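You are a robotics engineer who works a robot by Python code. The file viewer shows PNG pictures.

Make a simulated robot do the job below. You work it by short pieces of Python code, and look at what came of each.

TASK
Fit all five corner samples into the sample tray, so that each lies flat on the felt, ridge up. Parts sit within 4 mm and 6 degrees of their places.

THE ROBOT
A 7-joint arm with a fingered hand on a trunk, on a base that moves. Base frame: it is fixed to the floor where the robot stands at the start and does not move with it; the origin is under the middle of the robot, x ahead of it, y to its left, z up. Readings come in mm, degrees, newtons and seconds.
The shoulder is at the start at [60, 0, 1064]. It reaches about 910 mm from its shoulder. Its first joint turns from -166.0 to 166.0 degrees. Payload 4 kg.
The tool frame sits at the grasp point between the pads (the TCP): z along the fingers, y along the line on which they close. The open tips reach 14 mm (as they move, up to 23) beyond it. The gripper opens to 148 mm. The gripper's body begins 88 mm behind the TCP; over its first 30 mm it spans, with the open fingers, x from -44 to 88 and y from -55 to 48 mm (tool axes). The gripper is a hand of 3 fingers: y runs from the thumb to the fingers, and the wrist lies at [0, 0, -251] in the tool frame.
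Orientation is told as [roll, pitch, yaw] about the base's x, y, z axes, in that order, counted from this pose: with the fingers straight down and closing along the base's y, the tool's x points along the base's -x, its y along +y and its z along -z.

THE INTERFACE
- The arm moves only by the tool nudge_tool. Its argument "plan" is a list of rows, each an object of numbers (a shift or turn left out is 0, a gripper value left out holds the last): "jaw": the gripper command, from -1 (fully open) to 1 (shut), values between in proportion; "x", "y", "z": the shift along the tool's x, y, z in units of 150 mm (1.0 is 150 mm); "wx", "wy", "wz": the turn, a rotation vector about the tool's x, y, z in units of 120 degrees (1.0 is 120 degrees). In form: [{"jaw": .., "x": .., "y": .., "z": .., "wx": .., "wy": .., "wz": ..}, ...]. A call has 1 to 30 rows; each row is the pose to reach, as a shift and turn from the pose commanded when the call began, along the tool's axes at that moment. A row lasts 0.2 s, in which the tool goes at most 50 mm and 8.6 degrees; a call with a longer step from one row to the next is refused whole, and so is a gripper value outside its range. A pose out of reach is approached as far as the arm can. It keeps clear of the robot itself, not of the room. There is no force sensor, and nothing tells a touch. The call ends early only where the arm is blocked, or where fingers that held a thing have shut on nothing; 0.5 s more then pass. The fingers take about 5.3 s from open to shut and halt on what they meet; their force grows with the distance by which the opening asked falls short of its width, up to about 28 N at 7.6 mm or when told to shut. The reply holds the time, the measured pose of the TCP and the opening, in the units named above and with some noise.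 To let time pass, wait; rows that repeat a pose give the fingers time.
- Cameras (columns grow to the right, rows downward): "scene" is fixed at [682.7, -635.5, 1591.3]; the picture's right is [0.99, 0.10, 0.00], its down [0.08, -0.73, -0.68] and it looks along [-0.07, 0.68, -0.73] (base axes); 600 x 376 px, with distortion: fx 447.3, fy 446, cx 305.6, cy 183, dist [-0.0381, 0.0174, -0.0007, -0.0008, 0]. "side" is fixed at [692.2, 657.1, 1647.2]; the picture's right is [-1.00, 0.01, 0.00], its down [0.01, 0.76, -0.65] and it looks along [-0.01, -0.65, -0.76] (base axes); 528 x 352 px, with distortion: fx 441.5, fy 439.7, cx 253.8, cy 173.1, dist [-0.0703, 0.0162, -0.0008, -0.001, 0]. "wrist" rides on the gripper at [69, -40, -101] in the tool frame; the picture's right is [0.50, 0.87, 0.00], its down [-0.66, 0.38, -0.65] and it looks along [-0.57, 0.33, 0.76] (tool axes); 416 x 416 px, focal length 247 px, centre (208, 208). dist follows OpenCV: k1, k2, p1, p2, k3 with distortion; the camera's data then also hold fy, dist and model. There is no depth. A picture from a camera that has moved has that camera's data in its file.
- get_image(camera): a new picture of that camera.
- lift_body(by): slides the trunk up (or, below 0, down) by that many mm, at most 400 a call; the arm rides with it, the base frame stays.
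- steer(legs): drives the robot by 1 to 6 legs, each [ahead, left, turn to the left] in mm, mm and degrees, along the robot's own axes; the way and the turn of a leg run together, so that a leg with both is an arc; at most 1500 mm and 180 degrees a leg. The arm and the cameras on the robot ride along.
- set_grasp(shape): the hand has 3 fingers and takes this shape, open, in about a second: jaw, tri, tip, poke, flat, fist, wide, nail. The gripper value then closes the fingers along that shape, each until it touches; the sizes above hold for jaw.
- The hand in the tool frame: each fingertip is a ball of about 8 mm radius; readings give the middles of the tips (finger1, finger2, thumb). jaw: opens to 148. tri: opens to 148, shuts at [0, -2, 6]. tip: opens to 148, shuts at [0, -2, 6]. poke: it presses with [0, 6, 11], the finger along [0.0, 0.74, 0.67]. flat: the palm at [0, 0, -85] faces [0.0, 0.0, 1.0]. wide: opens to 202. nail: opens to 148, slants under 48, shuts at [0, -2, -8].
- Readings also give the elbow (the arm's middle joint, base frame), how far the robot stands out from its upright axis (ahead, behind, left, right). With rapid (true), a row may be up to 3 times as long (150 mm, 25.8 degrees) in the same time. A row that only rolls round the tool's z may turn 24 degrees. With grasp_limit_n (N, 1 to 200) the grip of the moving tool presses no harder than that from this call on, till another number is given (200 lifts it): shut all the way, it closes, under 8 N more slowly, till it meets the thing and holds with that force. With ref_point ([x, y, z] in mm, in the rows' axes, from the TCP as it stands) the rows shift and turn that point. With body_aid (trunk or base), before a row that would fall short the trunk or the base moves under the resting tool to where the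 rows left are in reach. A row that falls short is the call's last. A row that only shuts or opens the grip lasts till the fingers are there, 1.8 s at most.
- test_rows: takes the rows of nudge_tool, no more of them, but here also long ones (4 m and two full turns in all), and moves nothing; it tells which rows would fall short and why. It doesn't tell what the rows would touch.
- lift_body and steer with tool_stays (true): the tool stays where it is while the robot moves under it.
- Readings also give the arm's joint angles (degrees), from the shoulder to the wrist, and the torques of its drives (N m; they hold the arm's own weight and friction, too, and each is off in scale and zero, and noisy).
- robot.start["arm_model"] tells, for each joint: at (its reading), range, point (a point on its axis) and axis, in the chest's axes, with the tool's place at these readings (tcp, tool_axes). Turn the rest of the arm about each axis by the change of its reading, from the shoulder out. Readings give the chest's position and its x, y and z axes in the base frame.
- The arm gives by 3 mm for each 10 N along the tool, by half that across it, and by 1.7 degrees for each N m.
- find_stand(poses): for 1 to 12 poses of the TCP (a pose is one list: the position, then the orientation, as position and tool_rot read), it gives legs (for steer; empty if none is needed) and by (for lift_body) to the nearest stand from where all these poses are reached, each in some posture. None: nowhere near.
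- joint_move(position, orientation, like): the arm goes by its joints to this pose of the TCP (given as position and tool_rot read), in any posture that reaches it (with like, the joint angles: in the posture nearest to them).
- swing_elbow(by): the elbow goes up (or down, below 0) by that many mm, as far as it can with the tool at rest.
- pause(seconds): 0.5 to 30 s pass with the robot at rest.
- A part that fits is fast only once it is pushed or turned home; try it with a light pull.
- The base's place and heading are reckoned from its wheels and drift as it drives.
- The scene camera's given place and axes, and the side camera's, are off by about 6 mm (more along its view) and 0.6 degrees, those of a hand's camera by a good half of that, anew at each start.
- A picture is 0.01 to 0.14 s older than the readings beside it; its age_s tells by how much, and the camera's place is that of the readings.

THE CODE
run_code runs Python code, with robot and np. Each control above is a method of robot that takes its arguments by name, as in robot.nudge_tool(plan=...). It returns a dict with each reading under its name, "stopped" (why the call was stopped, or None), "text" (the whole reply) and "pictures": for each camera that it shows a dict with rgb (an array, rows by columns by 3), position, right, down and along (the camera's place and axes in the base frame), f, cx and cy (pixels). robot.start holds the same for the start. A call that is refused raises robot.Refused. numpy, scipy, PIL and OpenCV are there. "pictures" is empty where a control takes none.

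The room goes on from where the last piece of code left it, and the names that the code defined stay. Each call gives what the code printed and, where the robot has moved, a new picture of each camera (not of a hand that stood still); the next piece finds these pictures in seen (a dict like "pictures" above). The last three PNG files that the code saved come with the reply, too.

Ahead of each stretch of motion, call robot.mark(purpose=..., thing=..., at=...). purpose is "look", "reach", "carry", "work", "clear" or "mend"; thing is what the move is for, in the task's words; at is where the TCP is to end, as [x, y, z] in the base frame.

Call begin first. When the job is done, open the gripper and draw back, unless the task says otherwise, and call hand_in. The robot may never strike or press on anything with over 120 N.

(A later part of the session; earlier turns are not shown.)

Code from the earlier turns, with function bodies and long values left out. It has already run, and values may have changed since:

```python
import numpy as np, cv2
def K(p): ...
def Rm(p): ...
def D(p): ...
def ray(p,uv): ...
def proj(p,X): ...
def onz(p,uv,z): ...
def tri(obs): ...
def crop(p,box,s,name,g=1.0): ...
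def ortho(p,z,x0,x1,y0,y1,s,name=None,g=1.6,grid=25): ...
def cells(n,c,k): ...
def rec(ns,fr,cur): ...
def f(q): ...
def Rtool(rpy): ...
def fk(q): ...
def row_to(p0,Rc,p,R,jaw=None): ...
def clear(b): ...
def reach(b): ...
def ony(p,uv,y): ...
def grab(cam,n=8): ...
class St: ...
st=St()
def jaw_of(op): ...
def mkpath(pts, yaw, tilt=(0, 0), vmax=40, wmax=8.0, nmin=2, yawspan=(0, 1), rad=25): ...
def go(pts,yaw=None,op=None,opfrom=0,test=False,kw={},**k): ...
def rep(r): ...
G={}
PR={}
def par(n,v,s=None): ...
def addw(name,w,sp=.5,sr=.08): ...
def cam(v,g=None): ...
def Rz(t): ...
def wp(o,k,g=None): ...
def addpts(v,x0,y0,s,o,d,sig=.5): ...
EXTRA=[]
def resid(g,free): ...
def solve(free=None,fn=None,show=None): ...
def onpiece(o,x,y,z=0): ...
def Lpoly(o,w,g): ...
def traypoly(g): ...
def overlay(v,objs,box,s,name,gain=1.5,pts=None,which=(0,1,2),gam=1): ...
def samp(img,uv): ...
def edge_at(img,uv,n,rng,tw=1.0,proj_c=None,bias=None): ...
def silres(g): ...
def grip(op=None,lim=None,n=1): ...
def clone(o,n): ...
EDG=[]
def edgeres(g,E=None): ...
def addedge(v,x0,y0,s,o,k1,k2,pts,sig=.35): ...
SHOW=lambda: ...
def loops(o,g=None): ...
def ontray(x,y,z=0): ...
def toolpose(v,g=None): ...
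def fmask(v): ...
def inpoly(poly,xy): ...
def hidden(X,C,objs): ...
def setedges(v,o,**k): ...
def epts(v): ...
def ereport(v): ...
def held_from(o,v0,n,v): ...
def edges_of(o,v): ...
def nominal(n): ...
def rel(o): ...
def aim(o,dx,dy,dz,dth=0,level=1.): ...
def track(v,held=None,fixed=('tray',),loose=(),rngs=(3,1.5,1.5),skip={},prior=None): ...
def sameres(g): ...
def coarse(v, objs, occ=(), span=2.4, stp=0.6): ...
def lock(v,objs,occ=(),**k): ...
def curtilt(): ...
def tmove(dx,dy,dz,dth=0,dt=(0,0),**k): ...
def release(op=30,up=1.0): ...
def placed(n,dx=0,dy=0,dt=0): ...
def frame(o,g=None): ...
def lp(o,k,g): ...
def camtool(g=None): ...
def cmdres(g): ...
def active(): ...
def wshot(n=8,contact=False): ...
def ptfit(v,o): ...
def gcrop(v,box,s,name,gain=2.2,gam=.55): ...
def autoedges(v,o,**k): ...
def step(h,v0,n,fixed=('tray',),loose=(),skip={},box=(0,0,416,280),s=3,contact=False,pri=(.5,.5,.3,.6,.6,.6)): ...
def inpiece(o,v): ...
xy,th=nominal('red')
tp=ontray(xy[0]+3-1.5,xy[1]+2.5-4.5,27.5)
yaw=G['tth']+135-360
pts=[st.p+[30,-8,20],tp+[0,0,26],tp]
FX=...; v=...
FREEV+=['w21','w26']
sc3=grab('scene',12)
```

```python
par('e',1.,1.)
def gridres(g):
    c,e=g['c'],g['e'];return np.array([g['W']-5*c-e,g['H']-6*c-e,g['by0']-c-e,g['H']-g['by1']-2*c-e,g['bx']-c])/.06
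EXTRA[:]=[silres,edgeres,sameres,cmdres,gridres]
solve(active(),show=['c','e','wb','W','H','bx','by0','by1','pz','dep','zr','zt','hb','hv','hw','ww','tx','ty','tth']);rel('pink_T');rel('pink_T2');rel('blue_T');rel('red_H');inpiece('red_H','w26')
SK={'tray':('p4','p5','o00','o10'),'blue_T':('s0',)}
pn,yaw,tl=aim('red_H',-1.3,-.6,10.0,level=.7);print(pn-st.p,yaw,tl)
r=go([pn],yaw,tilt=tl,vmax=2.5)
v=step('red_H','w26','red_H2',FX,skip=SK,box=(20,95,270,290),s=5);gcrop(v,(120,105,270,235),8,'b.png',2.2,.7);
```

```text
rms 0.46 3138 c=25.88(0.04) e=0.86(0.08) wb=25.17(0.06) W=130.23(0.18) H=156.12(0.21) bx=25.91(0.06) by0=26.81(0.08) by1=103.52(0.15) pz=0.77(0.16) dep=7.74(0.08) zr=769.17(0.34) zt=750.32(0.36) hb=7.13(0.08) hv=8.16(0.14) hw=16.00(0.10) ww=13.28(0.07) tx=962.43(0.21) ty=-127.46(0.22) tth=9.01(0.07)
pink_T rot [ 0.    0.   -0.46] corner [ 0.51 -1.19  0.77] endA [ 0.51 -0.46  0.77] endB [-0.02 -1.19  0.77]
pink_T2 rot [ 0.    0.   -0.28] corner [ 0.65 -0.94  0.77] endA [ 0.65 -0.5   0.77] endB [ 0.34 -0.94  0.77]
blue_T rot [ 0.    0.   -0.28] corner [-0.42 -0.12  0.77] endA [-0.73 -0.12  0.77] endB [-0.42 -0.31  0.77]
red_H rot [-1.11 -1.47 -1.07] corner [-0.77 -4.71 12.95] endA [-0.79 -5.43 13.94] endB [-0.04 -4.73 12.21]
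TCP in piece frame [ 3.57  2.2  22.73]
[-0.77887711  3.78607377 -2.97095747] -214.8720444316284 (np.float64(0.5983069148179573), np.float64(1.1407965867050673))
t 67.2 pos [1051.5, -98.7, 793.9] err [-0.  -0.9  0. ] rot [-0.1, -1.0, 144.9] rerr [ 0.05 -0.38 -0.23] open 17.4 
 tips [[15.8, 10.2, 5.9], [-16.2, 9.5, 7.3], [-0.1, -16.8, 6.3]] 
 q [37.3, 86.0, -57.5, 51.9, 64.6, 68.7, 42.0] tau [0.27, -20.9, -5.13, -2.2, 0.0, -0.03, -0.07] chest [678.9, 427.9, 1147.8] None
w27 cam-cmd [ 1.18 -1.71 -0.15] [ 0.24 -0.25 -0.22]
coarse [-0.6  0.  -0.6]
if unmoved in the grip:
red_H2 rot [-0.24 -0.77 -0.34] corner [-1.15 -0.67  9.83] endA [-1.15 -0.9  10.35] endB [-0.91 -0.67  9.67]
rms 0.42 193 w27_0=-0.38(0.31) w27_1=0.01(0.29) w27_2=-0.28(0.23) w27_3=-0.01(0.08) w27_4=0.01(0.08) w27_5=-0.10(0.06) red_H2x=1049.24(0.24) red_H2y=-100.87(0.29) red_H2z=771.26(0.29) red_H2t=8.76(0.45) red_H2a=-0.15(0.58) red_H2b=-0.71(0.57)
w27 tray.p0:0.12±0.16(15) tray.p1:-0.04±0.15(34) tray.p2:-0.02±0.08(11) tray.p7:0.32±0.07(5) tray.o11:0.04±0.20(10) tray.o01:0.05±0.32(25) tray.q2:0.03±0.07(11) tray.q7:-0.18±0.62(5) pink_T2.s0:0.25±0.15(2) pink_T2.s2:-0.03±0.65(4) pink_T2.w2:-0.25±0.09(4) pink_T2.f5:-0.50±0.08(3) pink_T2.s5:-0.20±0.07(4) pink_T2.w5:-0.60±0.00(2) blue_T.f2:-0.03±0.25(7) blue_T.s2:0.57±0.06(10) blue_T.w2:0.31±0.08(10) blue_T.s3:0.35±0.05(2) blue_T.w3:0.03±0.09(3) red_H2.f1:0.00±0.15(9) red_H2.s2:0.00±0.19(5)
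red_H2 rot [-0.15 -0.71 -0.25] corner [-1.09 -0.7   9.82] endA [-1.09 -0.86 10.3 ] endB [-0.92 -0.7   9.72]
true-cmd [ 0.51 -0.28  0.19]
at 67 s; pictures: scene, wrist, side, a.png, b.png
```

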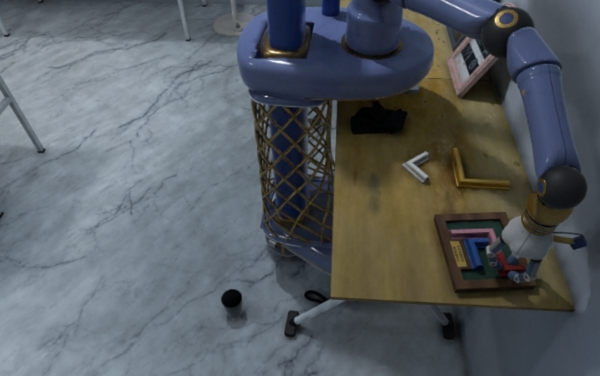

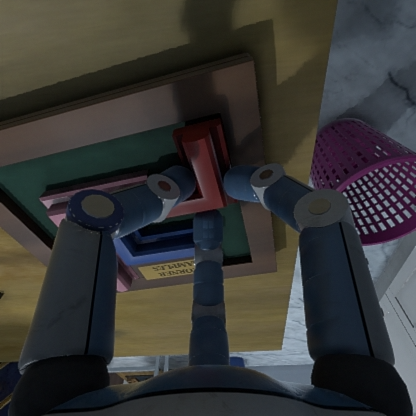

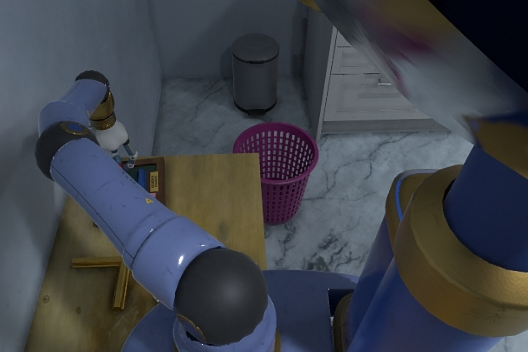

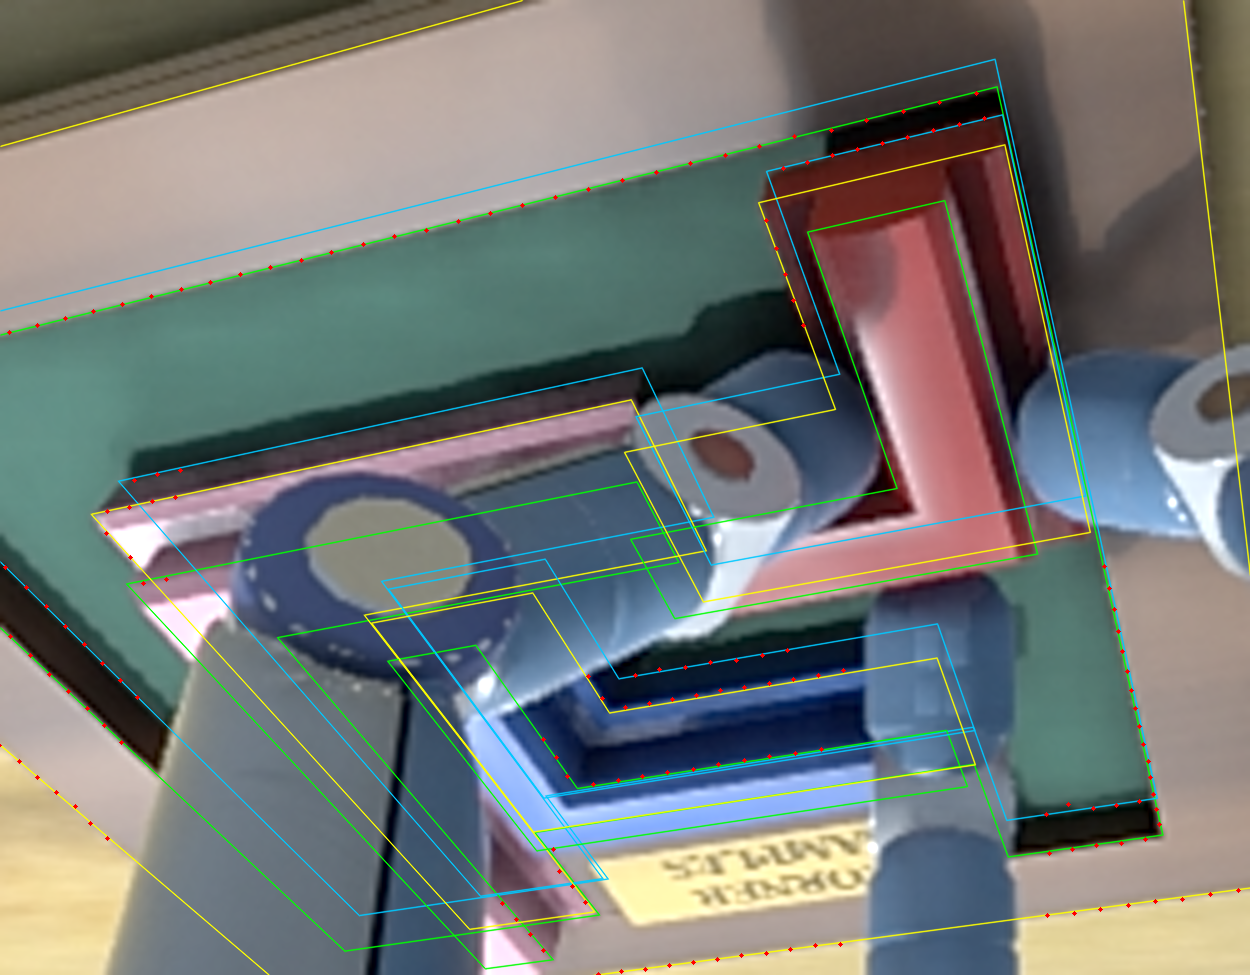

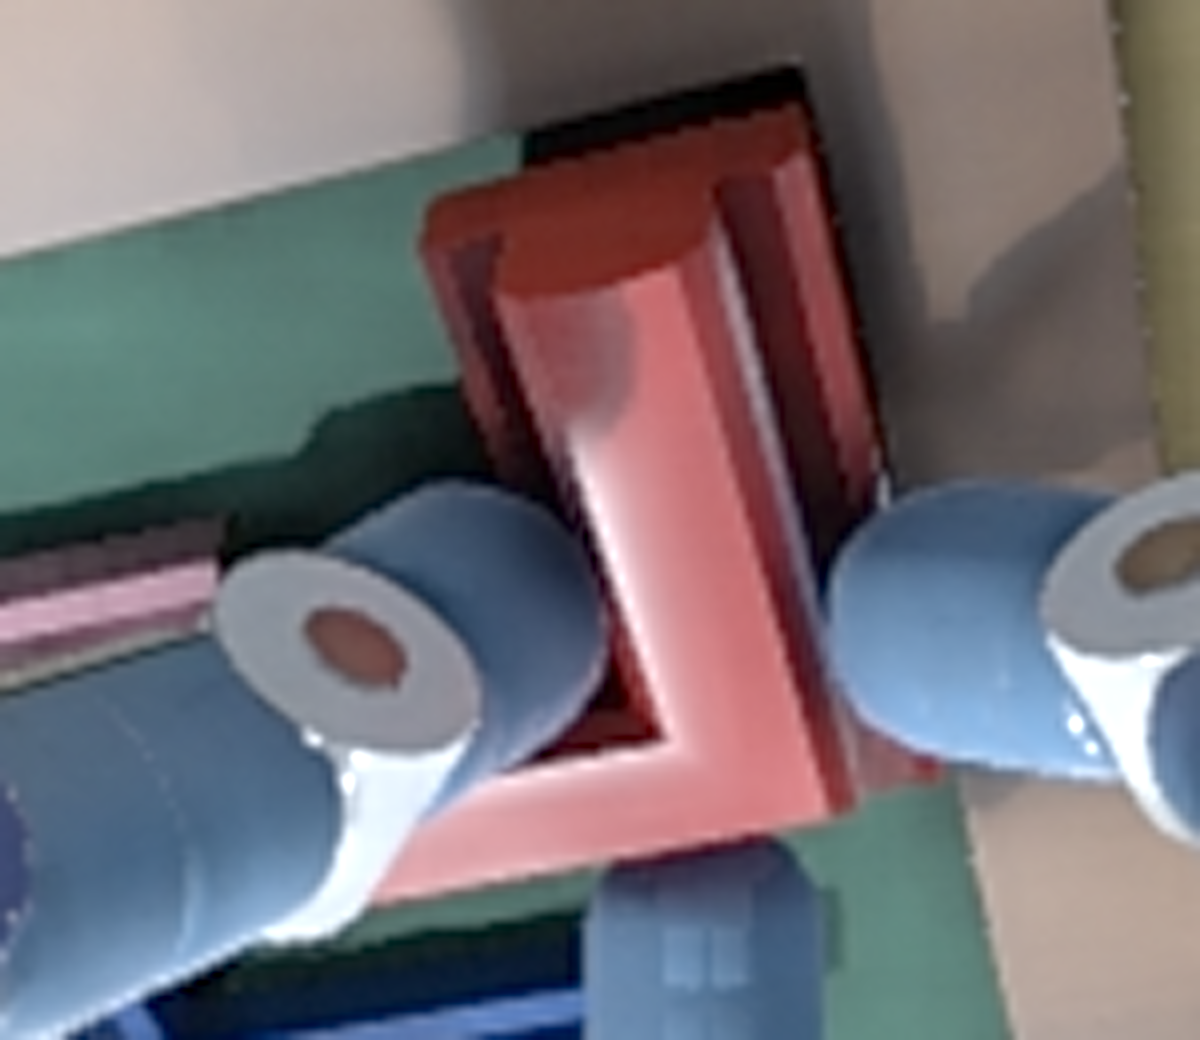

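```python
def tpath(ds,dth=0,dt=(0,0),**k):
    Rt=Rz(G['tth']);t=np.array(curtilt())+(Rt@[dt[0],dt[1],0])[:2]
    return go([st.p+Rt@np.array(d) for d in ds],st.yaw+dth,tilt=tuple(t),vmax=k.pop('vmax',1.8),rad=k.pop('rad',.5),**k)
r=tpath([(.7,.55,-1.0),(.7,.5,-8.2)],.3,(.1,.4),yawspan=(0,.2))
v=step('red_H2','w27','red_H3',FX,skip=SK,box=(20,95,290,300),s=4);gcrop(v,(120,105,270,235),8,'b.png',2.2,.7);
```

```text
t 69.0 pos [1051.6, -96.6, 786.6] err [-0.6  0.6  0.9] rot [0.2, -1.6, 145.4] rerr [ 0.11 -0.12 -0.03] open 17.5 
 tips [[15.8, 10.2, 5.9], [-16.2, 9.5, 7.3], [-0.1, -16.8, 6.3]] 
 q [37.3, 86.8, -57.3, 51.3, 64.3, 68.1, 42.2] tau [0.29, -20.12, -4.79, -1.87, 0.0, 0.1, -0.08] chest [678.9, 427.9, 1147.8] None
w28 cam-cmd [ 2.05  0.14 -0.15] [ 0.01 -0.29 -0.01]
coarse [-0.6  0.  -0.6]
if unmoved in the grip:
red_H3 rot [-0.28 -0.34  0.28] corner [-0.34  0.53  1.89] endA [-0.34  0.72  2.12] endB [-0.53  0.53  1.71]
rms 0.47 194 w28_0=-0.37(0.26) w28_1=0.10(0.28) w28_2=-0.23(0.23) w28_3=-0.03(0.08) w28_4=-0.01(0.08) w28_5=-0.09(0.06) red_H3x=1049.80(0.50) red_H3y=-99.61(0.31) red_H3z=763.32(0.30) red_H3t=9.20(0.50) red_H3a=-0.27(0.60) red_H3b=-0.32(0.59)
w28 tray.p0:0.15±0.20(23) tray.p1:0.11±0.17(32) tray.p2:-0.07±0.09(11) tray.p7:0.24±0.15(5) tray.o11:-0.02±0.19(10) tray.o01:0.01±0.19(24) tray.q2:-0.01±0.05(11) tray.q7:-0.11±0.56(5) pink_T2.s0:0.38±1.10(2) pink_T2.s2:-0.57±0.10(3) pink_T2.w2:-0.33±0.05(4) pink_T2.f5:-0.57±0.04(4) pink_T2.s5:-0.28±0.08(5) pink_T2.w5:-0.65±0.05(3) blue_T.f2:-0.15±0.39(6) blue_T.s2:0.62±0.10(10) blue_T.w2:0.38±0.09(11) blue_T.f3:0.12±0.15(2) blue_T.s3:0.13±0.04(3) blue_T.w3:-0.17±0.05(3) red_H3.s2:-0.01±0.13(5)
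red_H3 rot [-0.27 -0.32  0.19] corner [-0.34  0.46  1.88] endA [-0.34  0.59  2.1 ] endB [-0.47  0.46  1.7 ]
true-cmd [0.53 0.51 0.4 ]
at 69 s; pictures: scene, wrist, side, a.png, b.png
```

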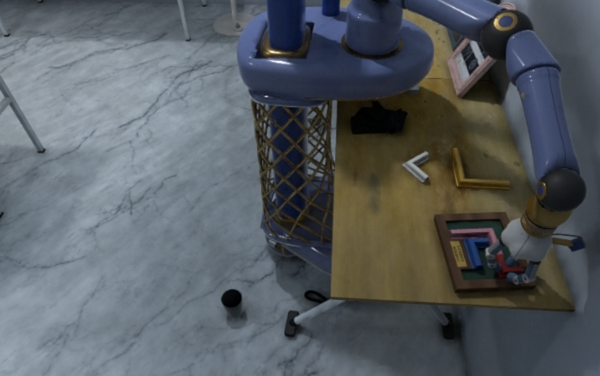

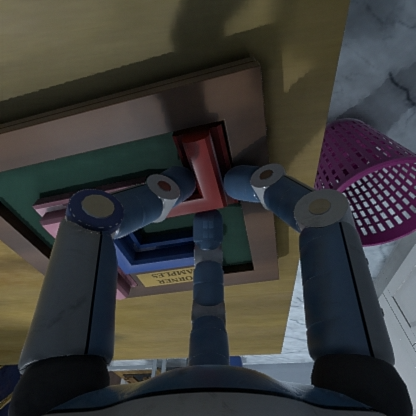

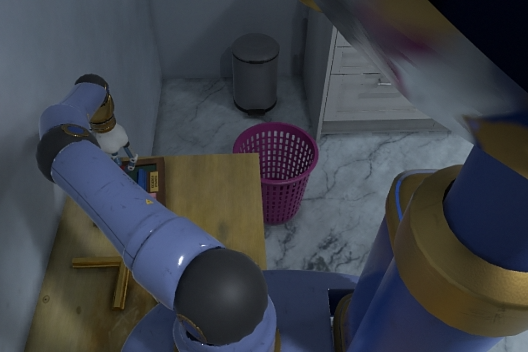

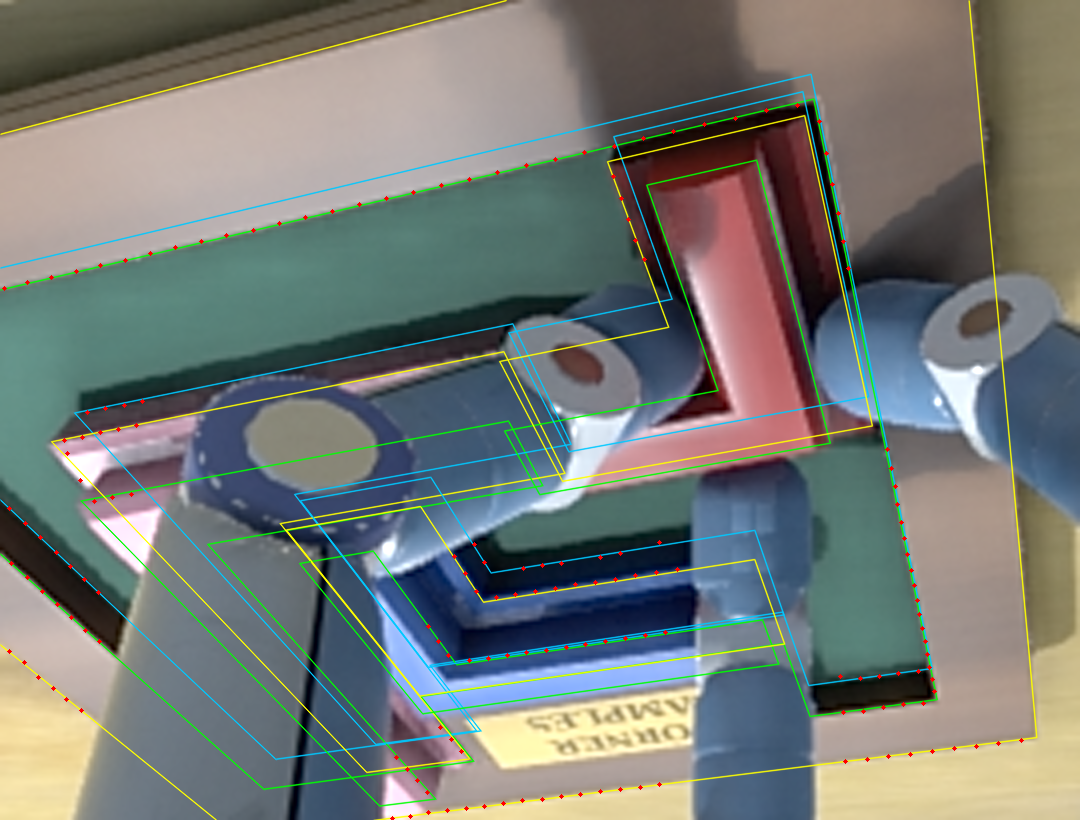

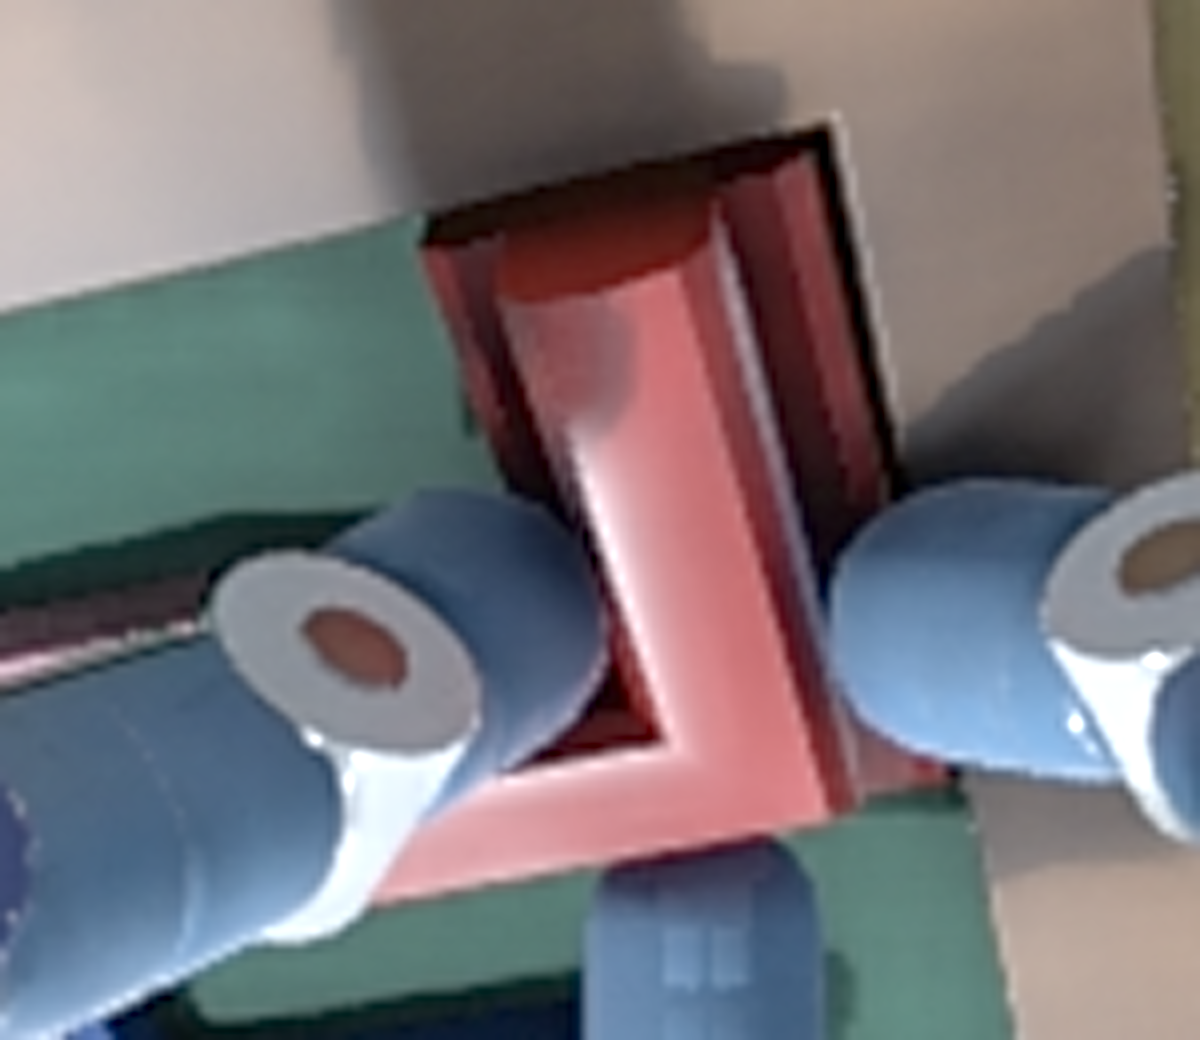

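```python
r=tpath([(.1,-.8,-.3),(.9,-1.3,-.7)],-.15)
v=step('red_H3','w28','red_H4',FX,skip=SK,box=(20,95,290,300),s=4);gcrop(v,(120,105,270,235),8,'b.png',2.2,.7);
```

```text
t 69.7 pos [1052.4, -97.8, 784.8] err [-0.8  0.5 -0.2] rot [0.1, -1.6, 145.5] rerr [ 0.2  -0.18  0.22] open 17.9 
 tips [[15.8, 10.2, 5.9], [-16.2, 9.5, 7.3], [-0.1, -16.8, 6.3]] 
 q [37.6, 87.0, -57.3, 50.6, 64.3, 68.3, 42.4] tau [0.76, -19.53, -4.72, -1.56, -0.02, -0.19, -0.1] chest [678.8, 428.1, 1147.9] None
w29 cam-cmd [ 0.3  -0.32  0.96] [ 0.09 -0.14  0.23]
coarse [-0.6  0.   0. ]
if unmoved in the grip:
red_H4 rot [-0.17 -0.2   0.22] corner [-0.31 -0.38  1.24] endA [-0.31 -0.23  1.37] endB [-0.46 -0.38  1.12]
rms 0.5 197 w29_0=-0.72(0.26) w29_1=0.52(0.27) w29_2=-0.08(0.23) w29_3=-0.06(0.08) w29_4=0.02(0.08) w29_5=-0.12(0.06) red_H4x=1049.95(0.50) red_H4y=-100.33(0.31) red_H4z=762.68(0.30) red_H4t=9.27(0.50) red_H4a=-0.18(0.60) red_H4b=-0.21(0.59)
w29 tray.p0:0.17±0.26(23) tray.p1:0.10±0.13(32) tray.p2:-0.11±0.08(11) tray.p7:0.27±0.08(5) tray.o11:0.03±0.19(9) tray.o01:0.19±0.16(25) tray.q2:-0.05±0.05(11) tray.q7:-0.13±0.61(5) pink_T2.s0:0.48±0.90(2) pink_T2.s2:-0.51±0.08(3) pink_T2.w2:-0.39±0.08(4) pink_T2.f5:-0.73±0.11(4) pink_T2.s5:-0.37±0.05(5) pink_T2.w5:-0.52±0.08(3) blue_T.f2:0.25±0.47(9) blue_T.s2:0.56±0.08(10) blue_T.w2:0.36±0.10(11) blue_T.f3:0.01±0.25(2) blue_T.s3:0.19±0.04(3) blue_T.w3:-0.11±0.04(3) red_H4.s2:0.02±0.12(5)
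red_H4 rot [-0.18 -0.21  0.27] corner [-0.31 -0.27  1.25] endA [-0.31 -0.09  1.39] endB [-0.49 -0.27  1.12]
true-cmd [-0.3   0.82  0.52]
at 70 s; pictures: scene, wrist, side, a.png, b.png
```

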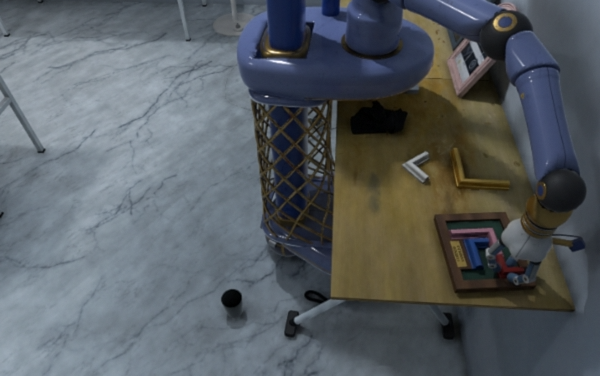

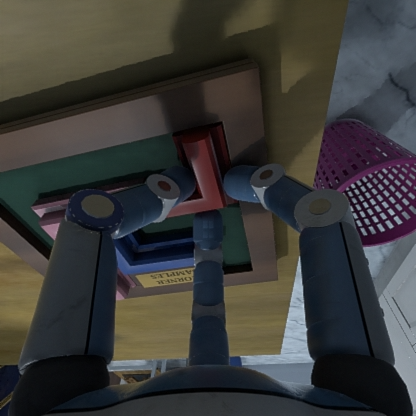

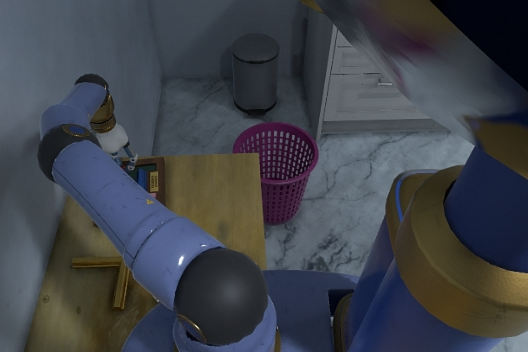

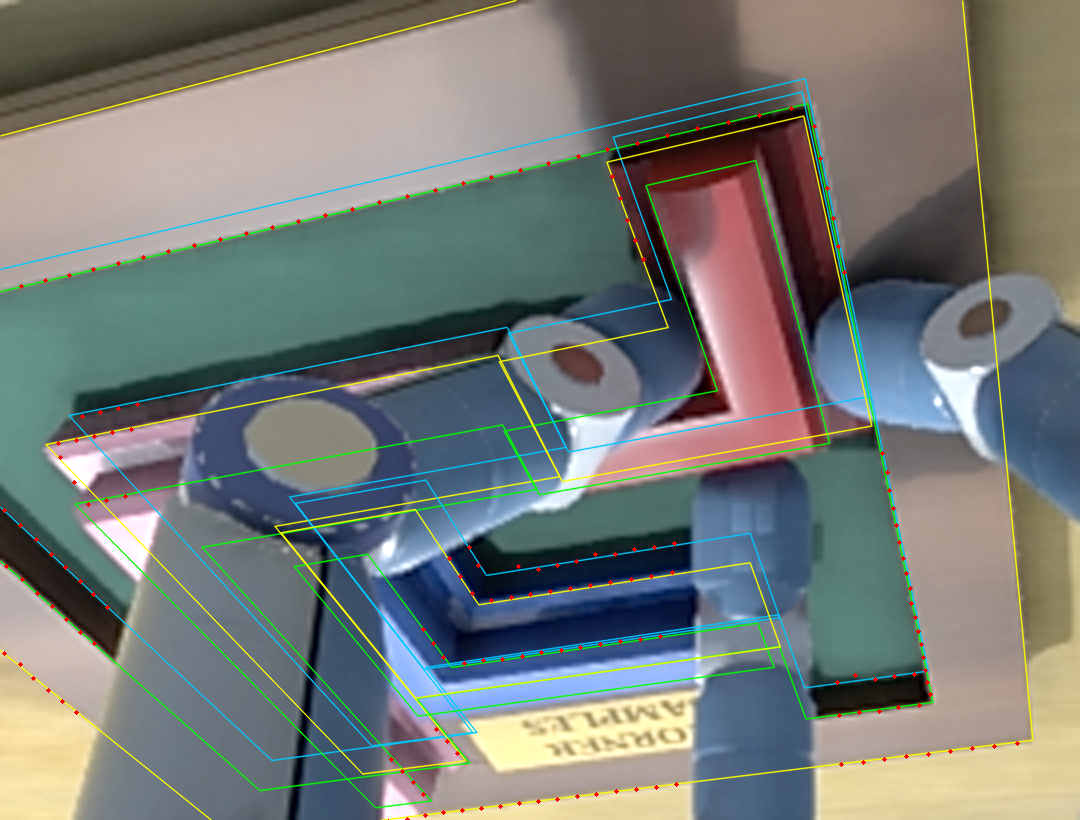

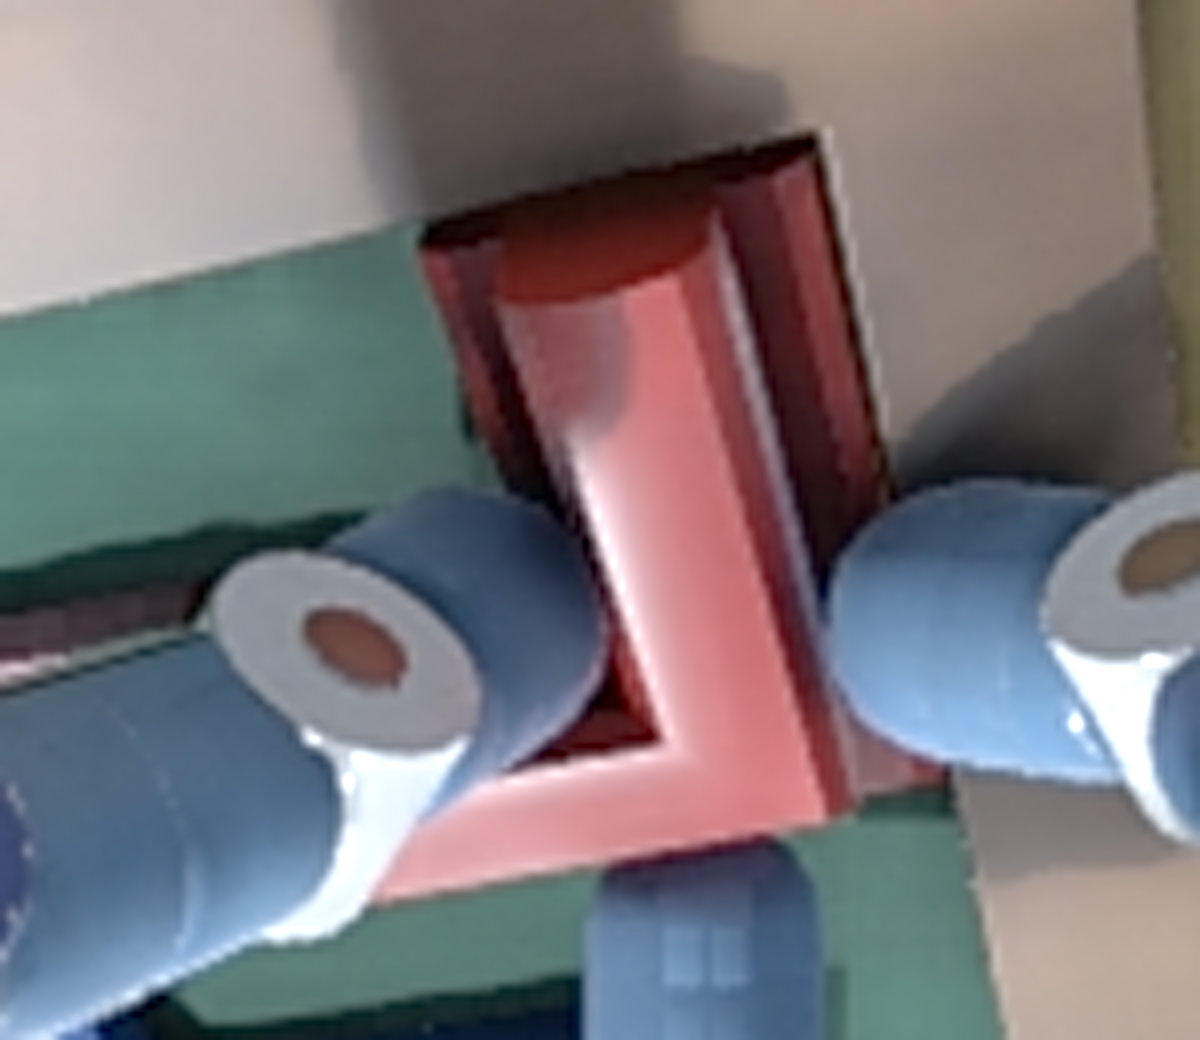

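```python
r=tpath([(1.0,-.5,.3)],-.2)
v=step('red_H4','w29','red_H5',FX,skip=SK,box=(20,95,290,300),s=4);gcrop(v,(120,105,270,235),8,'b.png',2.2,.7);
```

```text
t 70.5 pos [1054.0, -98.7, 785.5] err [-0.3 -0.1  0.2] rot [0.2, -1.5, 145.0] rerr [ 0.06 -0.21 -0.08] open 17.9 
 tips [[15.8, 10.2, 5.9], [-16.2, 9.5, 7.3], [-0.1, -16.8, 6.3]] 
 q [37.6, 87.1, -57.3, 50.2, 64.2, 68.4, 43.3] tau [0.03, -20.38, -4.62, -2.28, 0.19, -0.06, 0.0] chest [678.8, 427.9, 1147.8] None
w30 cam-cmd [ 1.66  0.28 -0.59] [ 0.06 -0.18 -0.14]
coarse [-1.2  0.6 -0.6]
if unmoved in the grip:
red_H5 rot [-0.18 -0.22 -0.28] corner [ 1.27 -0.45  1.43] endA [ 1.27 -0.64  1.57] endB [ 1.45 -0.45  1.31]
rms 0.49 188 w30_0=-1.05(0.27) w30_1=0.52(0.28) w30_2=-0.18(0.24) w30_3=-0.04(0.08) w30_4=0.03(0.08) w30_5=-0.08(0.06) red_H5x=1051.54(0.50) red_H5y=-100.35(0.31) red_H5z=762.85(0.30) red_H5t=8.65(0.50) red_H5a=-0.17(0.60) red_H5b=-0.20(0.59)
w30 tray.p0:0.17±0.28(22) tray.p1:0.08±0.11(30) tray.p2:-0.10±0.05(11) tray.p7:0.23±0.05(5) tray.o11:-0.04±0.22(9) tray.o01:0.13±0.23(25) tray.q2:-0.03±0.04(10) tray.q7:-0.27±0.59(5) pink_T2.s0:0.54±0.85(2) pink_T2.s2:-0.56±0.09(3) pink_T2.w2:-0.39±0.07(4) pink_T2.f5:-0.79±0.08(3) pink_T2.s5:-0.37±0.04(4) pink_T2.w5:-0.64±0.05(2) blue_T.f2:-0.04±0.47(7) blue_T.s2:0.55±0.11(10) blue_T.w2:0.33±0.08(11) blue_T.f3:-0.19±0.00(2) blue_T.s3:0.21±0.00(3) blue_T.w3:-0.06±0.05(3) red_H5.s2:-0.01±0.19(5)
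red_H5 rot [-0.17 -0.19 -0.36] corner [ 1.27 -0.54  1.42] endA [ 1.27 -0.78  1.55] endB [ 1.51 -0.54  1.3 ]
true-cmd [0.23 1.17 0.35]
at 70 s; pictures: scene, wrist, side, a.png, b.png
```

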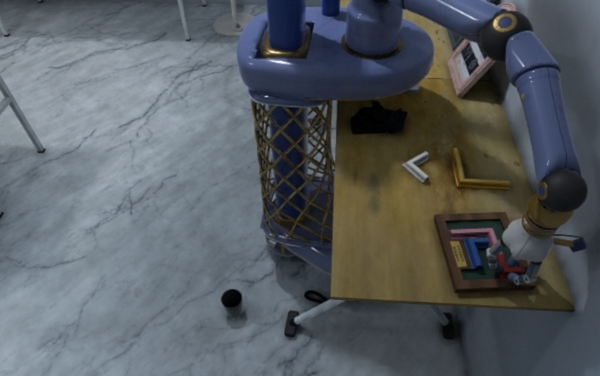

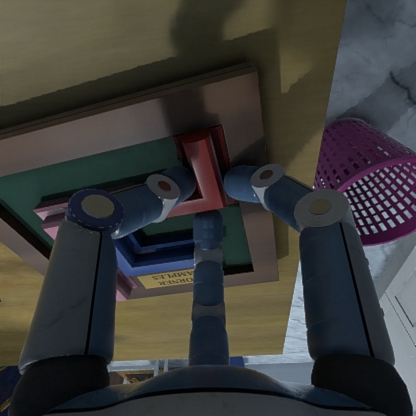

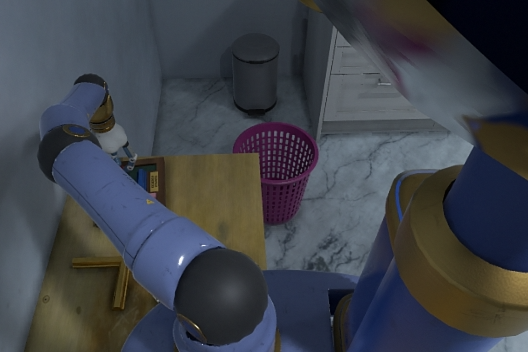

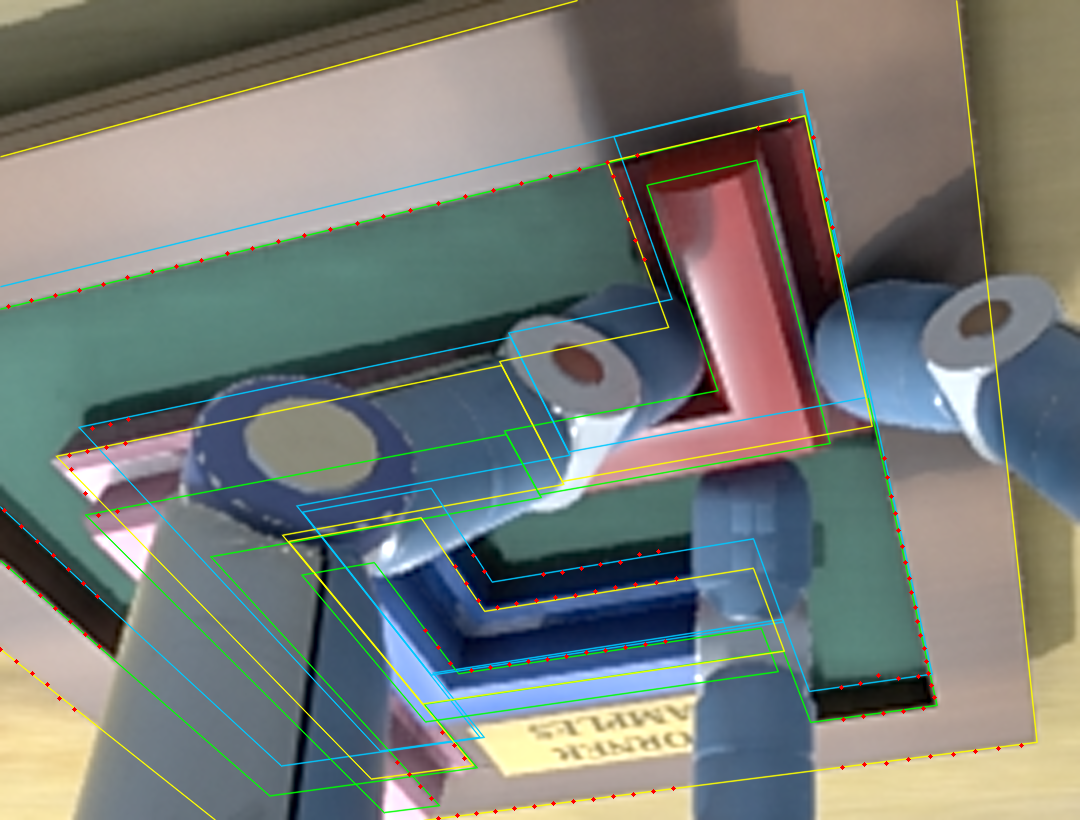

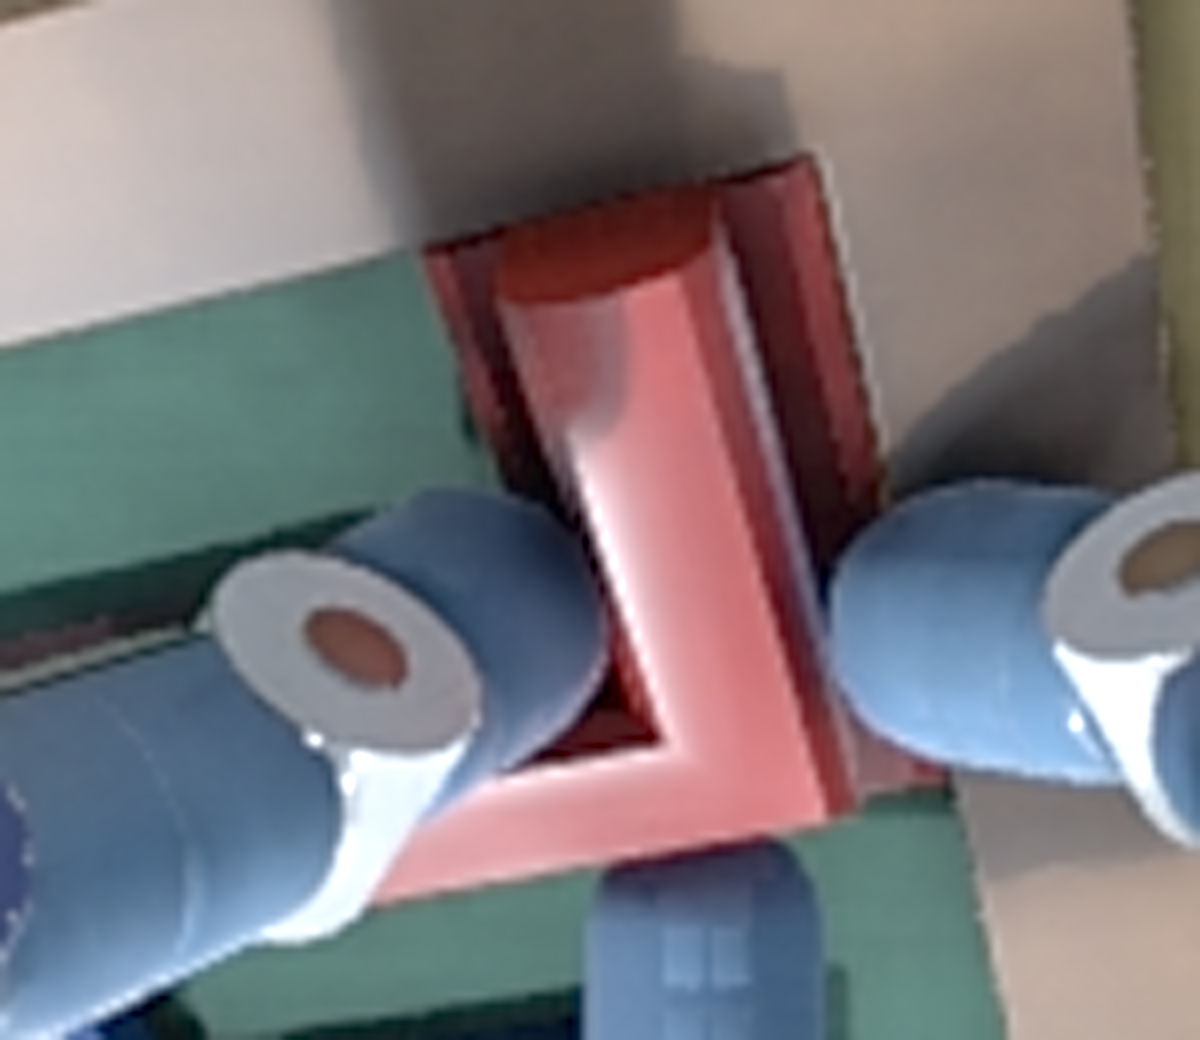

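```python
r=tpath([(-.9,0,-.1)],.15)
robot.mark(purpose="clear",thing="red corner sample",at=(st.p+[0,0,38]).round().tolist())
r=release(28,.6)
r=go([st.p+[0,0,18],st.p+[-22,22,50]],vmax=14,yawspan=(.4,1),rad=10)
placed('red_T',.3,-.5,0)
for k in 'xyt': par('pink_T3'+k,G['pink_T2'+k],1);par('blue_T3'+k,G['blue_T'+k],.3)
FX=('tray','pink_T3','blue_T3','red_T')
v=wshot(16);lock(v,FX);track(v,None,('tray',),FX[1:],rngs=(2,1.5),skip=SK)
for o in FX[1:]: rel(o)
overlay(v,FX,(40,60,300,230),5,'a.png',2.0,pts=epts(v),gam=.75);gcrop(v,(60,75,290,225),5,'b.png');
```

```text
t 71.1 pos [1055.0, -98.3, 785.3] err [1.6 0.5 0.1] rot [0.1, -1.5, 145.1] rerr [ 0.14 -0.26 -0.13] open 17.9 
 tips [[15.8, 10.2, 5.9], [-16.2, 9.5, 7.3], [-0.1, -16.8, 6.3]] 
 q [37.9, 87.2, -57.3, 49.8, 64.1, 68.6, 43.4] tau [0.73, -20.44, -4.89, -2.29, 0.06, -0.28, -0.02] chest [678.7, 428.0, 1147.8] None
t 72.5 pos [1053.7, -97.6, 786.5] err [0.3 1.2 0.7] rot [0.2, -1.5, 145.0] rerr [ 0.06 -0.21 -0.23] open 28.5 
 tips [[18.8, 11.2, 6.6], [-18.9, 10.8, 6.0], [0.6, -22.1, 5.5]] 
 q [37.8, 87.1, -57.3, 50.1, 64.1, 68.5, 43.2] tau [0.65, -20.31, -4.74, -2.47, -0.01, 0.09, -0.03] chest [678.9, 427.9, 1147.8] None
t 74.6 pos [1030.4, -75.6, 836.4] err [-1.   1.2  0.6] rot [-0.1, 0.2, 144.9] rerr [-0.03 -0.22 -0.33] open 28.5 
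 tips [[18.8, 11.2, 6.6], [-18.9, 10.8, 6.0], [0.6, -22.1, 5.5]] 
 q [30.8, 77.7, -59.1, 69.5, 66.1, 66.7, 32.9] tau [0.44, -19.14, -5.84, -2.12, 0.09, 0.0, -0.05] chest [679.1, 428.0, 1146.5] None
w31 cam-cmd [-0.39 -0.01  0.19] [-0.07 -0.09 -0.3 ]
coarse [-1.8  0.   0. ]
rms 0.32 320 w31_0=-1.37(0.33) w31_1=-0.35(0.31) w31_2=0.39(0.19) w31_3=0.06(0.08) w31_4=0.08(0.09) w31_5=0.00(0.07) pink_T3x=91.27(0.16) pink_T3y=116.98(0.19) pink_T3t=180.21(0.16) blue_T3x=39.16(0.20) blue_T3y=90.88(0.30) blue_T3t=269.98(0.24) red_Tx=91.42(0.18) red_Ty=12.61(0.18) red_Tt=0.40(0.31)
w31 tray.p0:0.16±0.25(17) tray.p1:-0.21±0.23(40) tray.p2:0.02±0.04(11) tray.p3:-0.10±0.09(6) tray.p6:-0.01±0.08(3) tray.p7:-0.09±0.00(4) tray.o11:0.13±0.18(12) tray.o01:-0.01±0.07(27) tray.q2:-0.06±0.20(12) tray.q3:-0.22±0.12(3) tray.q7:-0.12±0.21(3) pink_T3.s0:0.06±0.15(8) pink_T3.s2:-0.20±0.04(3) pink_T3.w2:0.13±0.05(5) pink_T3.s3:0.12±0.06(13) pink_T3.f5:-0.02±0.09(20) pink_T3.s5:0.15±0.10(20) pink_T3.w5:-0.05±0.16(19) blue_T3.f2:-0.00±0.38(7) blue_T3.s2:0.14±0.04(6) blue_T3.w2:0.07±0.08(7) red_T.s0:0.30±0.30(16) red_T.s2:0.32±0.20(8) red_T.f3:-0.05±0.10(5) red_T.s3:0.17±0.04(7) red_T.w3:0.04±0.04(9) red_T.s5:0.18±0.28(14)
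pink_T3 rot [0.   0.   0.21] corner [0.28 0.1  0.77] endA [ 0.28 -0.23  0.77] endB [0.51 0.1  0.77]
blue_T3 rot [ 0.    0.   -0.02] corner [-0.07 -0.12  0.77] endA [-0.09 -0.12  0.77] endB [-0.07 -0.13  0.77]
red_T rot [0.  0.  0.4] corner [ 0.42 -0.75  0.77] endA [ 0.42 -0.48  0.77] endB [ 0.16 -0.75  0.77]
at 75 s; pictures: scene, wrist, side, a.png, b.png
```

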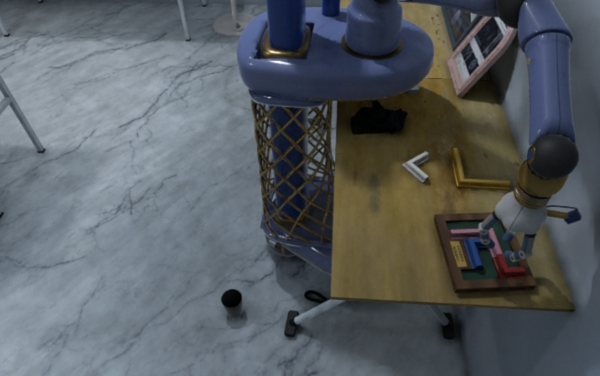

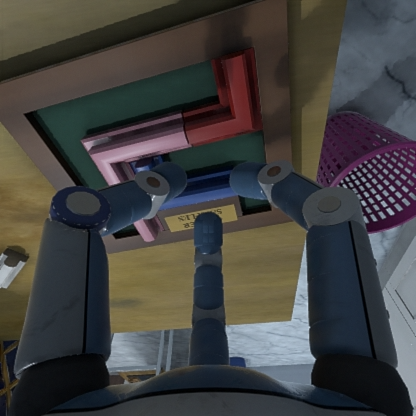

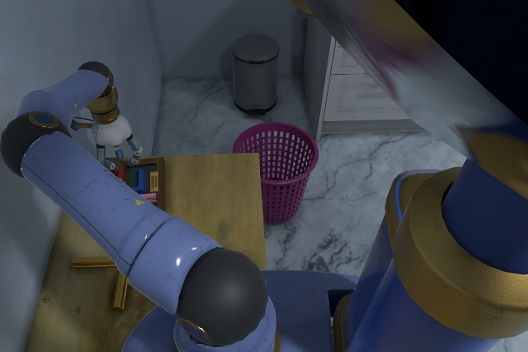

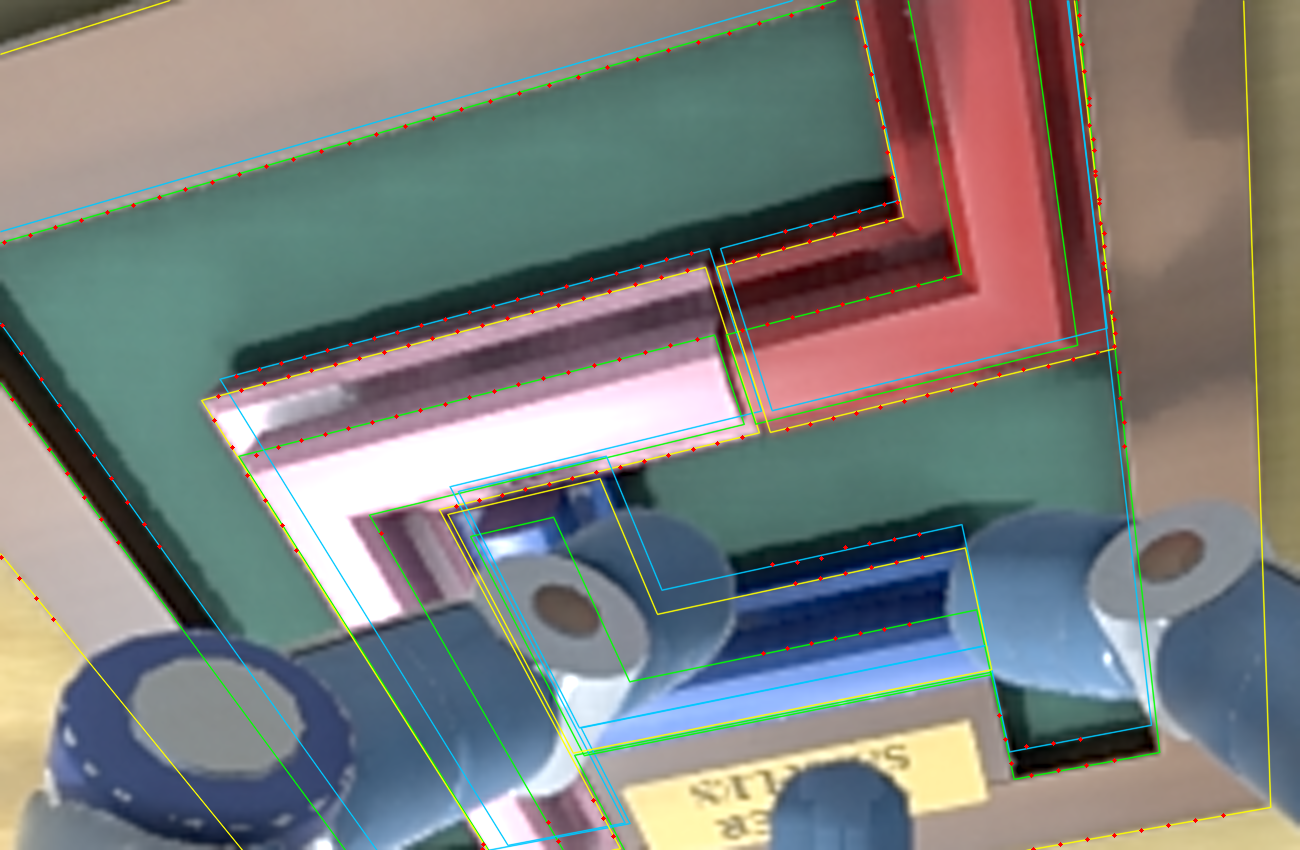

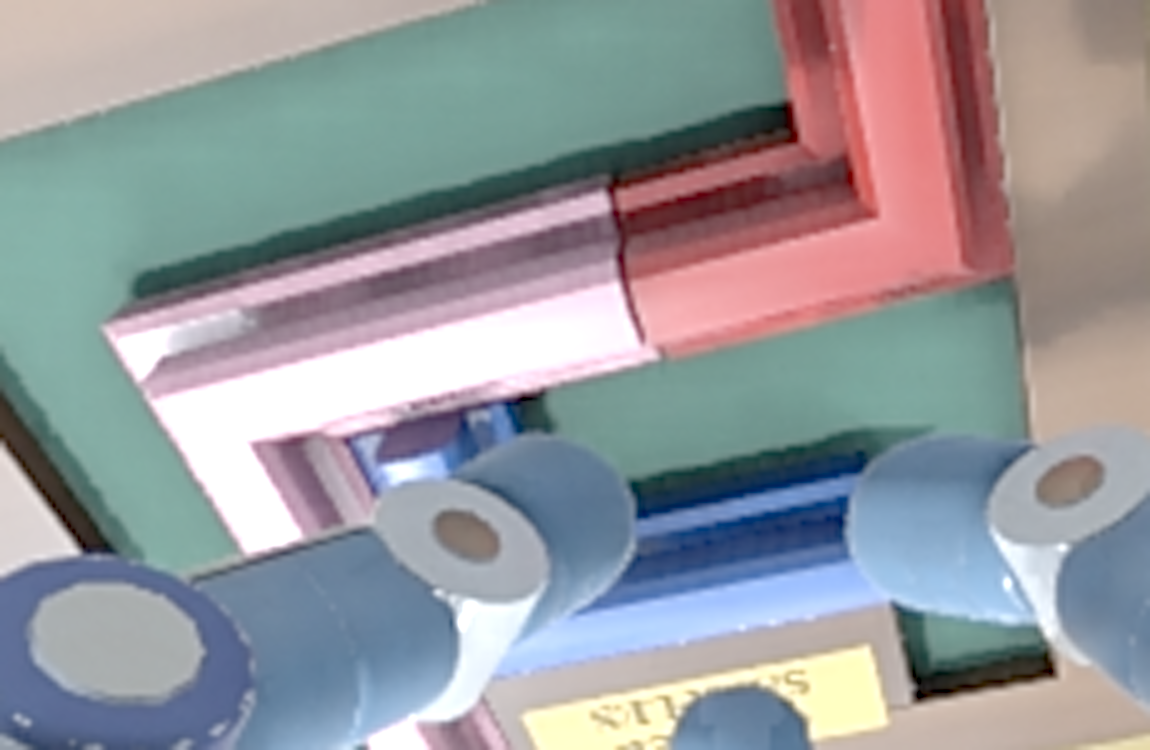

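```python
gp=onpiece('white',-4.9,43.3,21.6);yaw=G['whitet']+90-360;print(gp,yaw)
print(robot.test_rows(plan=[row_to(st.p,st.R,gp+[0,0,42],Rtool([0,0,yaw])),row_to(st.p,st.R,gp,Rtool([0,0,yaw]))])['text'])
if go([gp+[0,0,42]],yaw,test=True):
    robot.mark(purpose="reach",thing="white corner sample",at=gp.round().tolist())
    r=go([gp+[0,0,42]],yaw,op=50,vmax=35);print(r['elbow'])
    v=wshot(10);overlay(v,['white','gold'],(0,0,416,300),3,'a.png',1.6,which=(0,2));gcrop(v,(70,30,300,200),5,'b.png',1.3,.9)
```

```text
[893.15825325 242.14179143 771.91748253] -319.17454477522233
would fall short: row 1 (row 1: joint 4 at its end (1 is at the shoulder); short by 5.0 mm and 1.0 degrees; another posture of the arm reaches the last pose; with body_aid the robot looks for a place from which the rows are in reach)
fingertips at the last pose, as now bent (base frame): [[872.0, 238.0, 766.0], [901.0, 263.0, 766.0], [908.0, 226.0, 766.0]]
16 every row is in reach
fingertips at the last pose, as now bent (base frame): [[872.0, 238.0, 808.0], [901.0, 263.0, 808.0], [908.0, 226.0, 808.0]]
t 78.0 pos [893.5, 238.3, 815.1] err [ 0.3 -3.8  1.2] rot [0.0, -0.1, 41.9] rerr [ 0.07 -0.08  1.07] open 49.7 
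 tips [[28.5, 16.1, 5.9], [-28.0, 16.6, 5.7], [-0.8, -32.4, 6.2]] 
 q [-4.4, 62.4, -55.3, 146.9, 103.1, 48.5, 89.1] tau [0.89, -11.05, -4.26, 0.66, -0.01, 0.08, -0.01] chest [678.8, 429.1, 1149.3] None
[1049.2, 417.5, 1286.2]
w32 cam-cmd [ 1.11 -4.42  0.75] [ 0.05 -0.07  1.04]
at 78 s; pictures: scene, wrist, side, a.png, b.png
```

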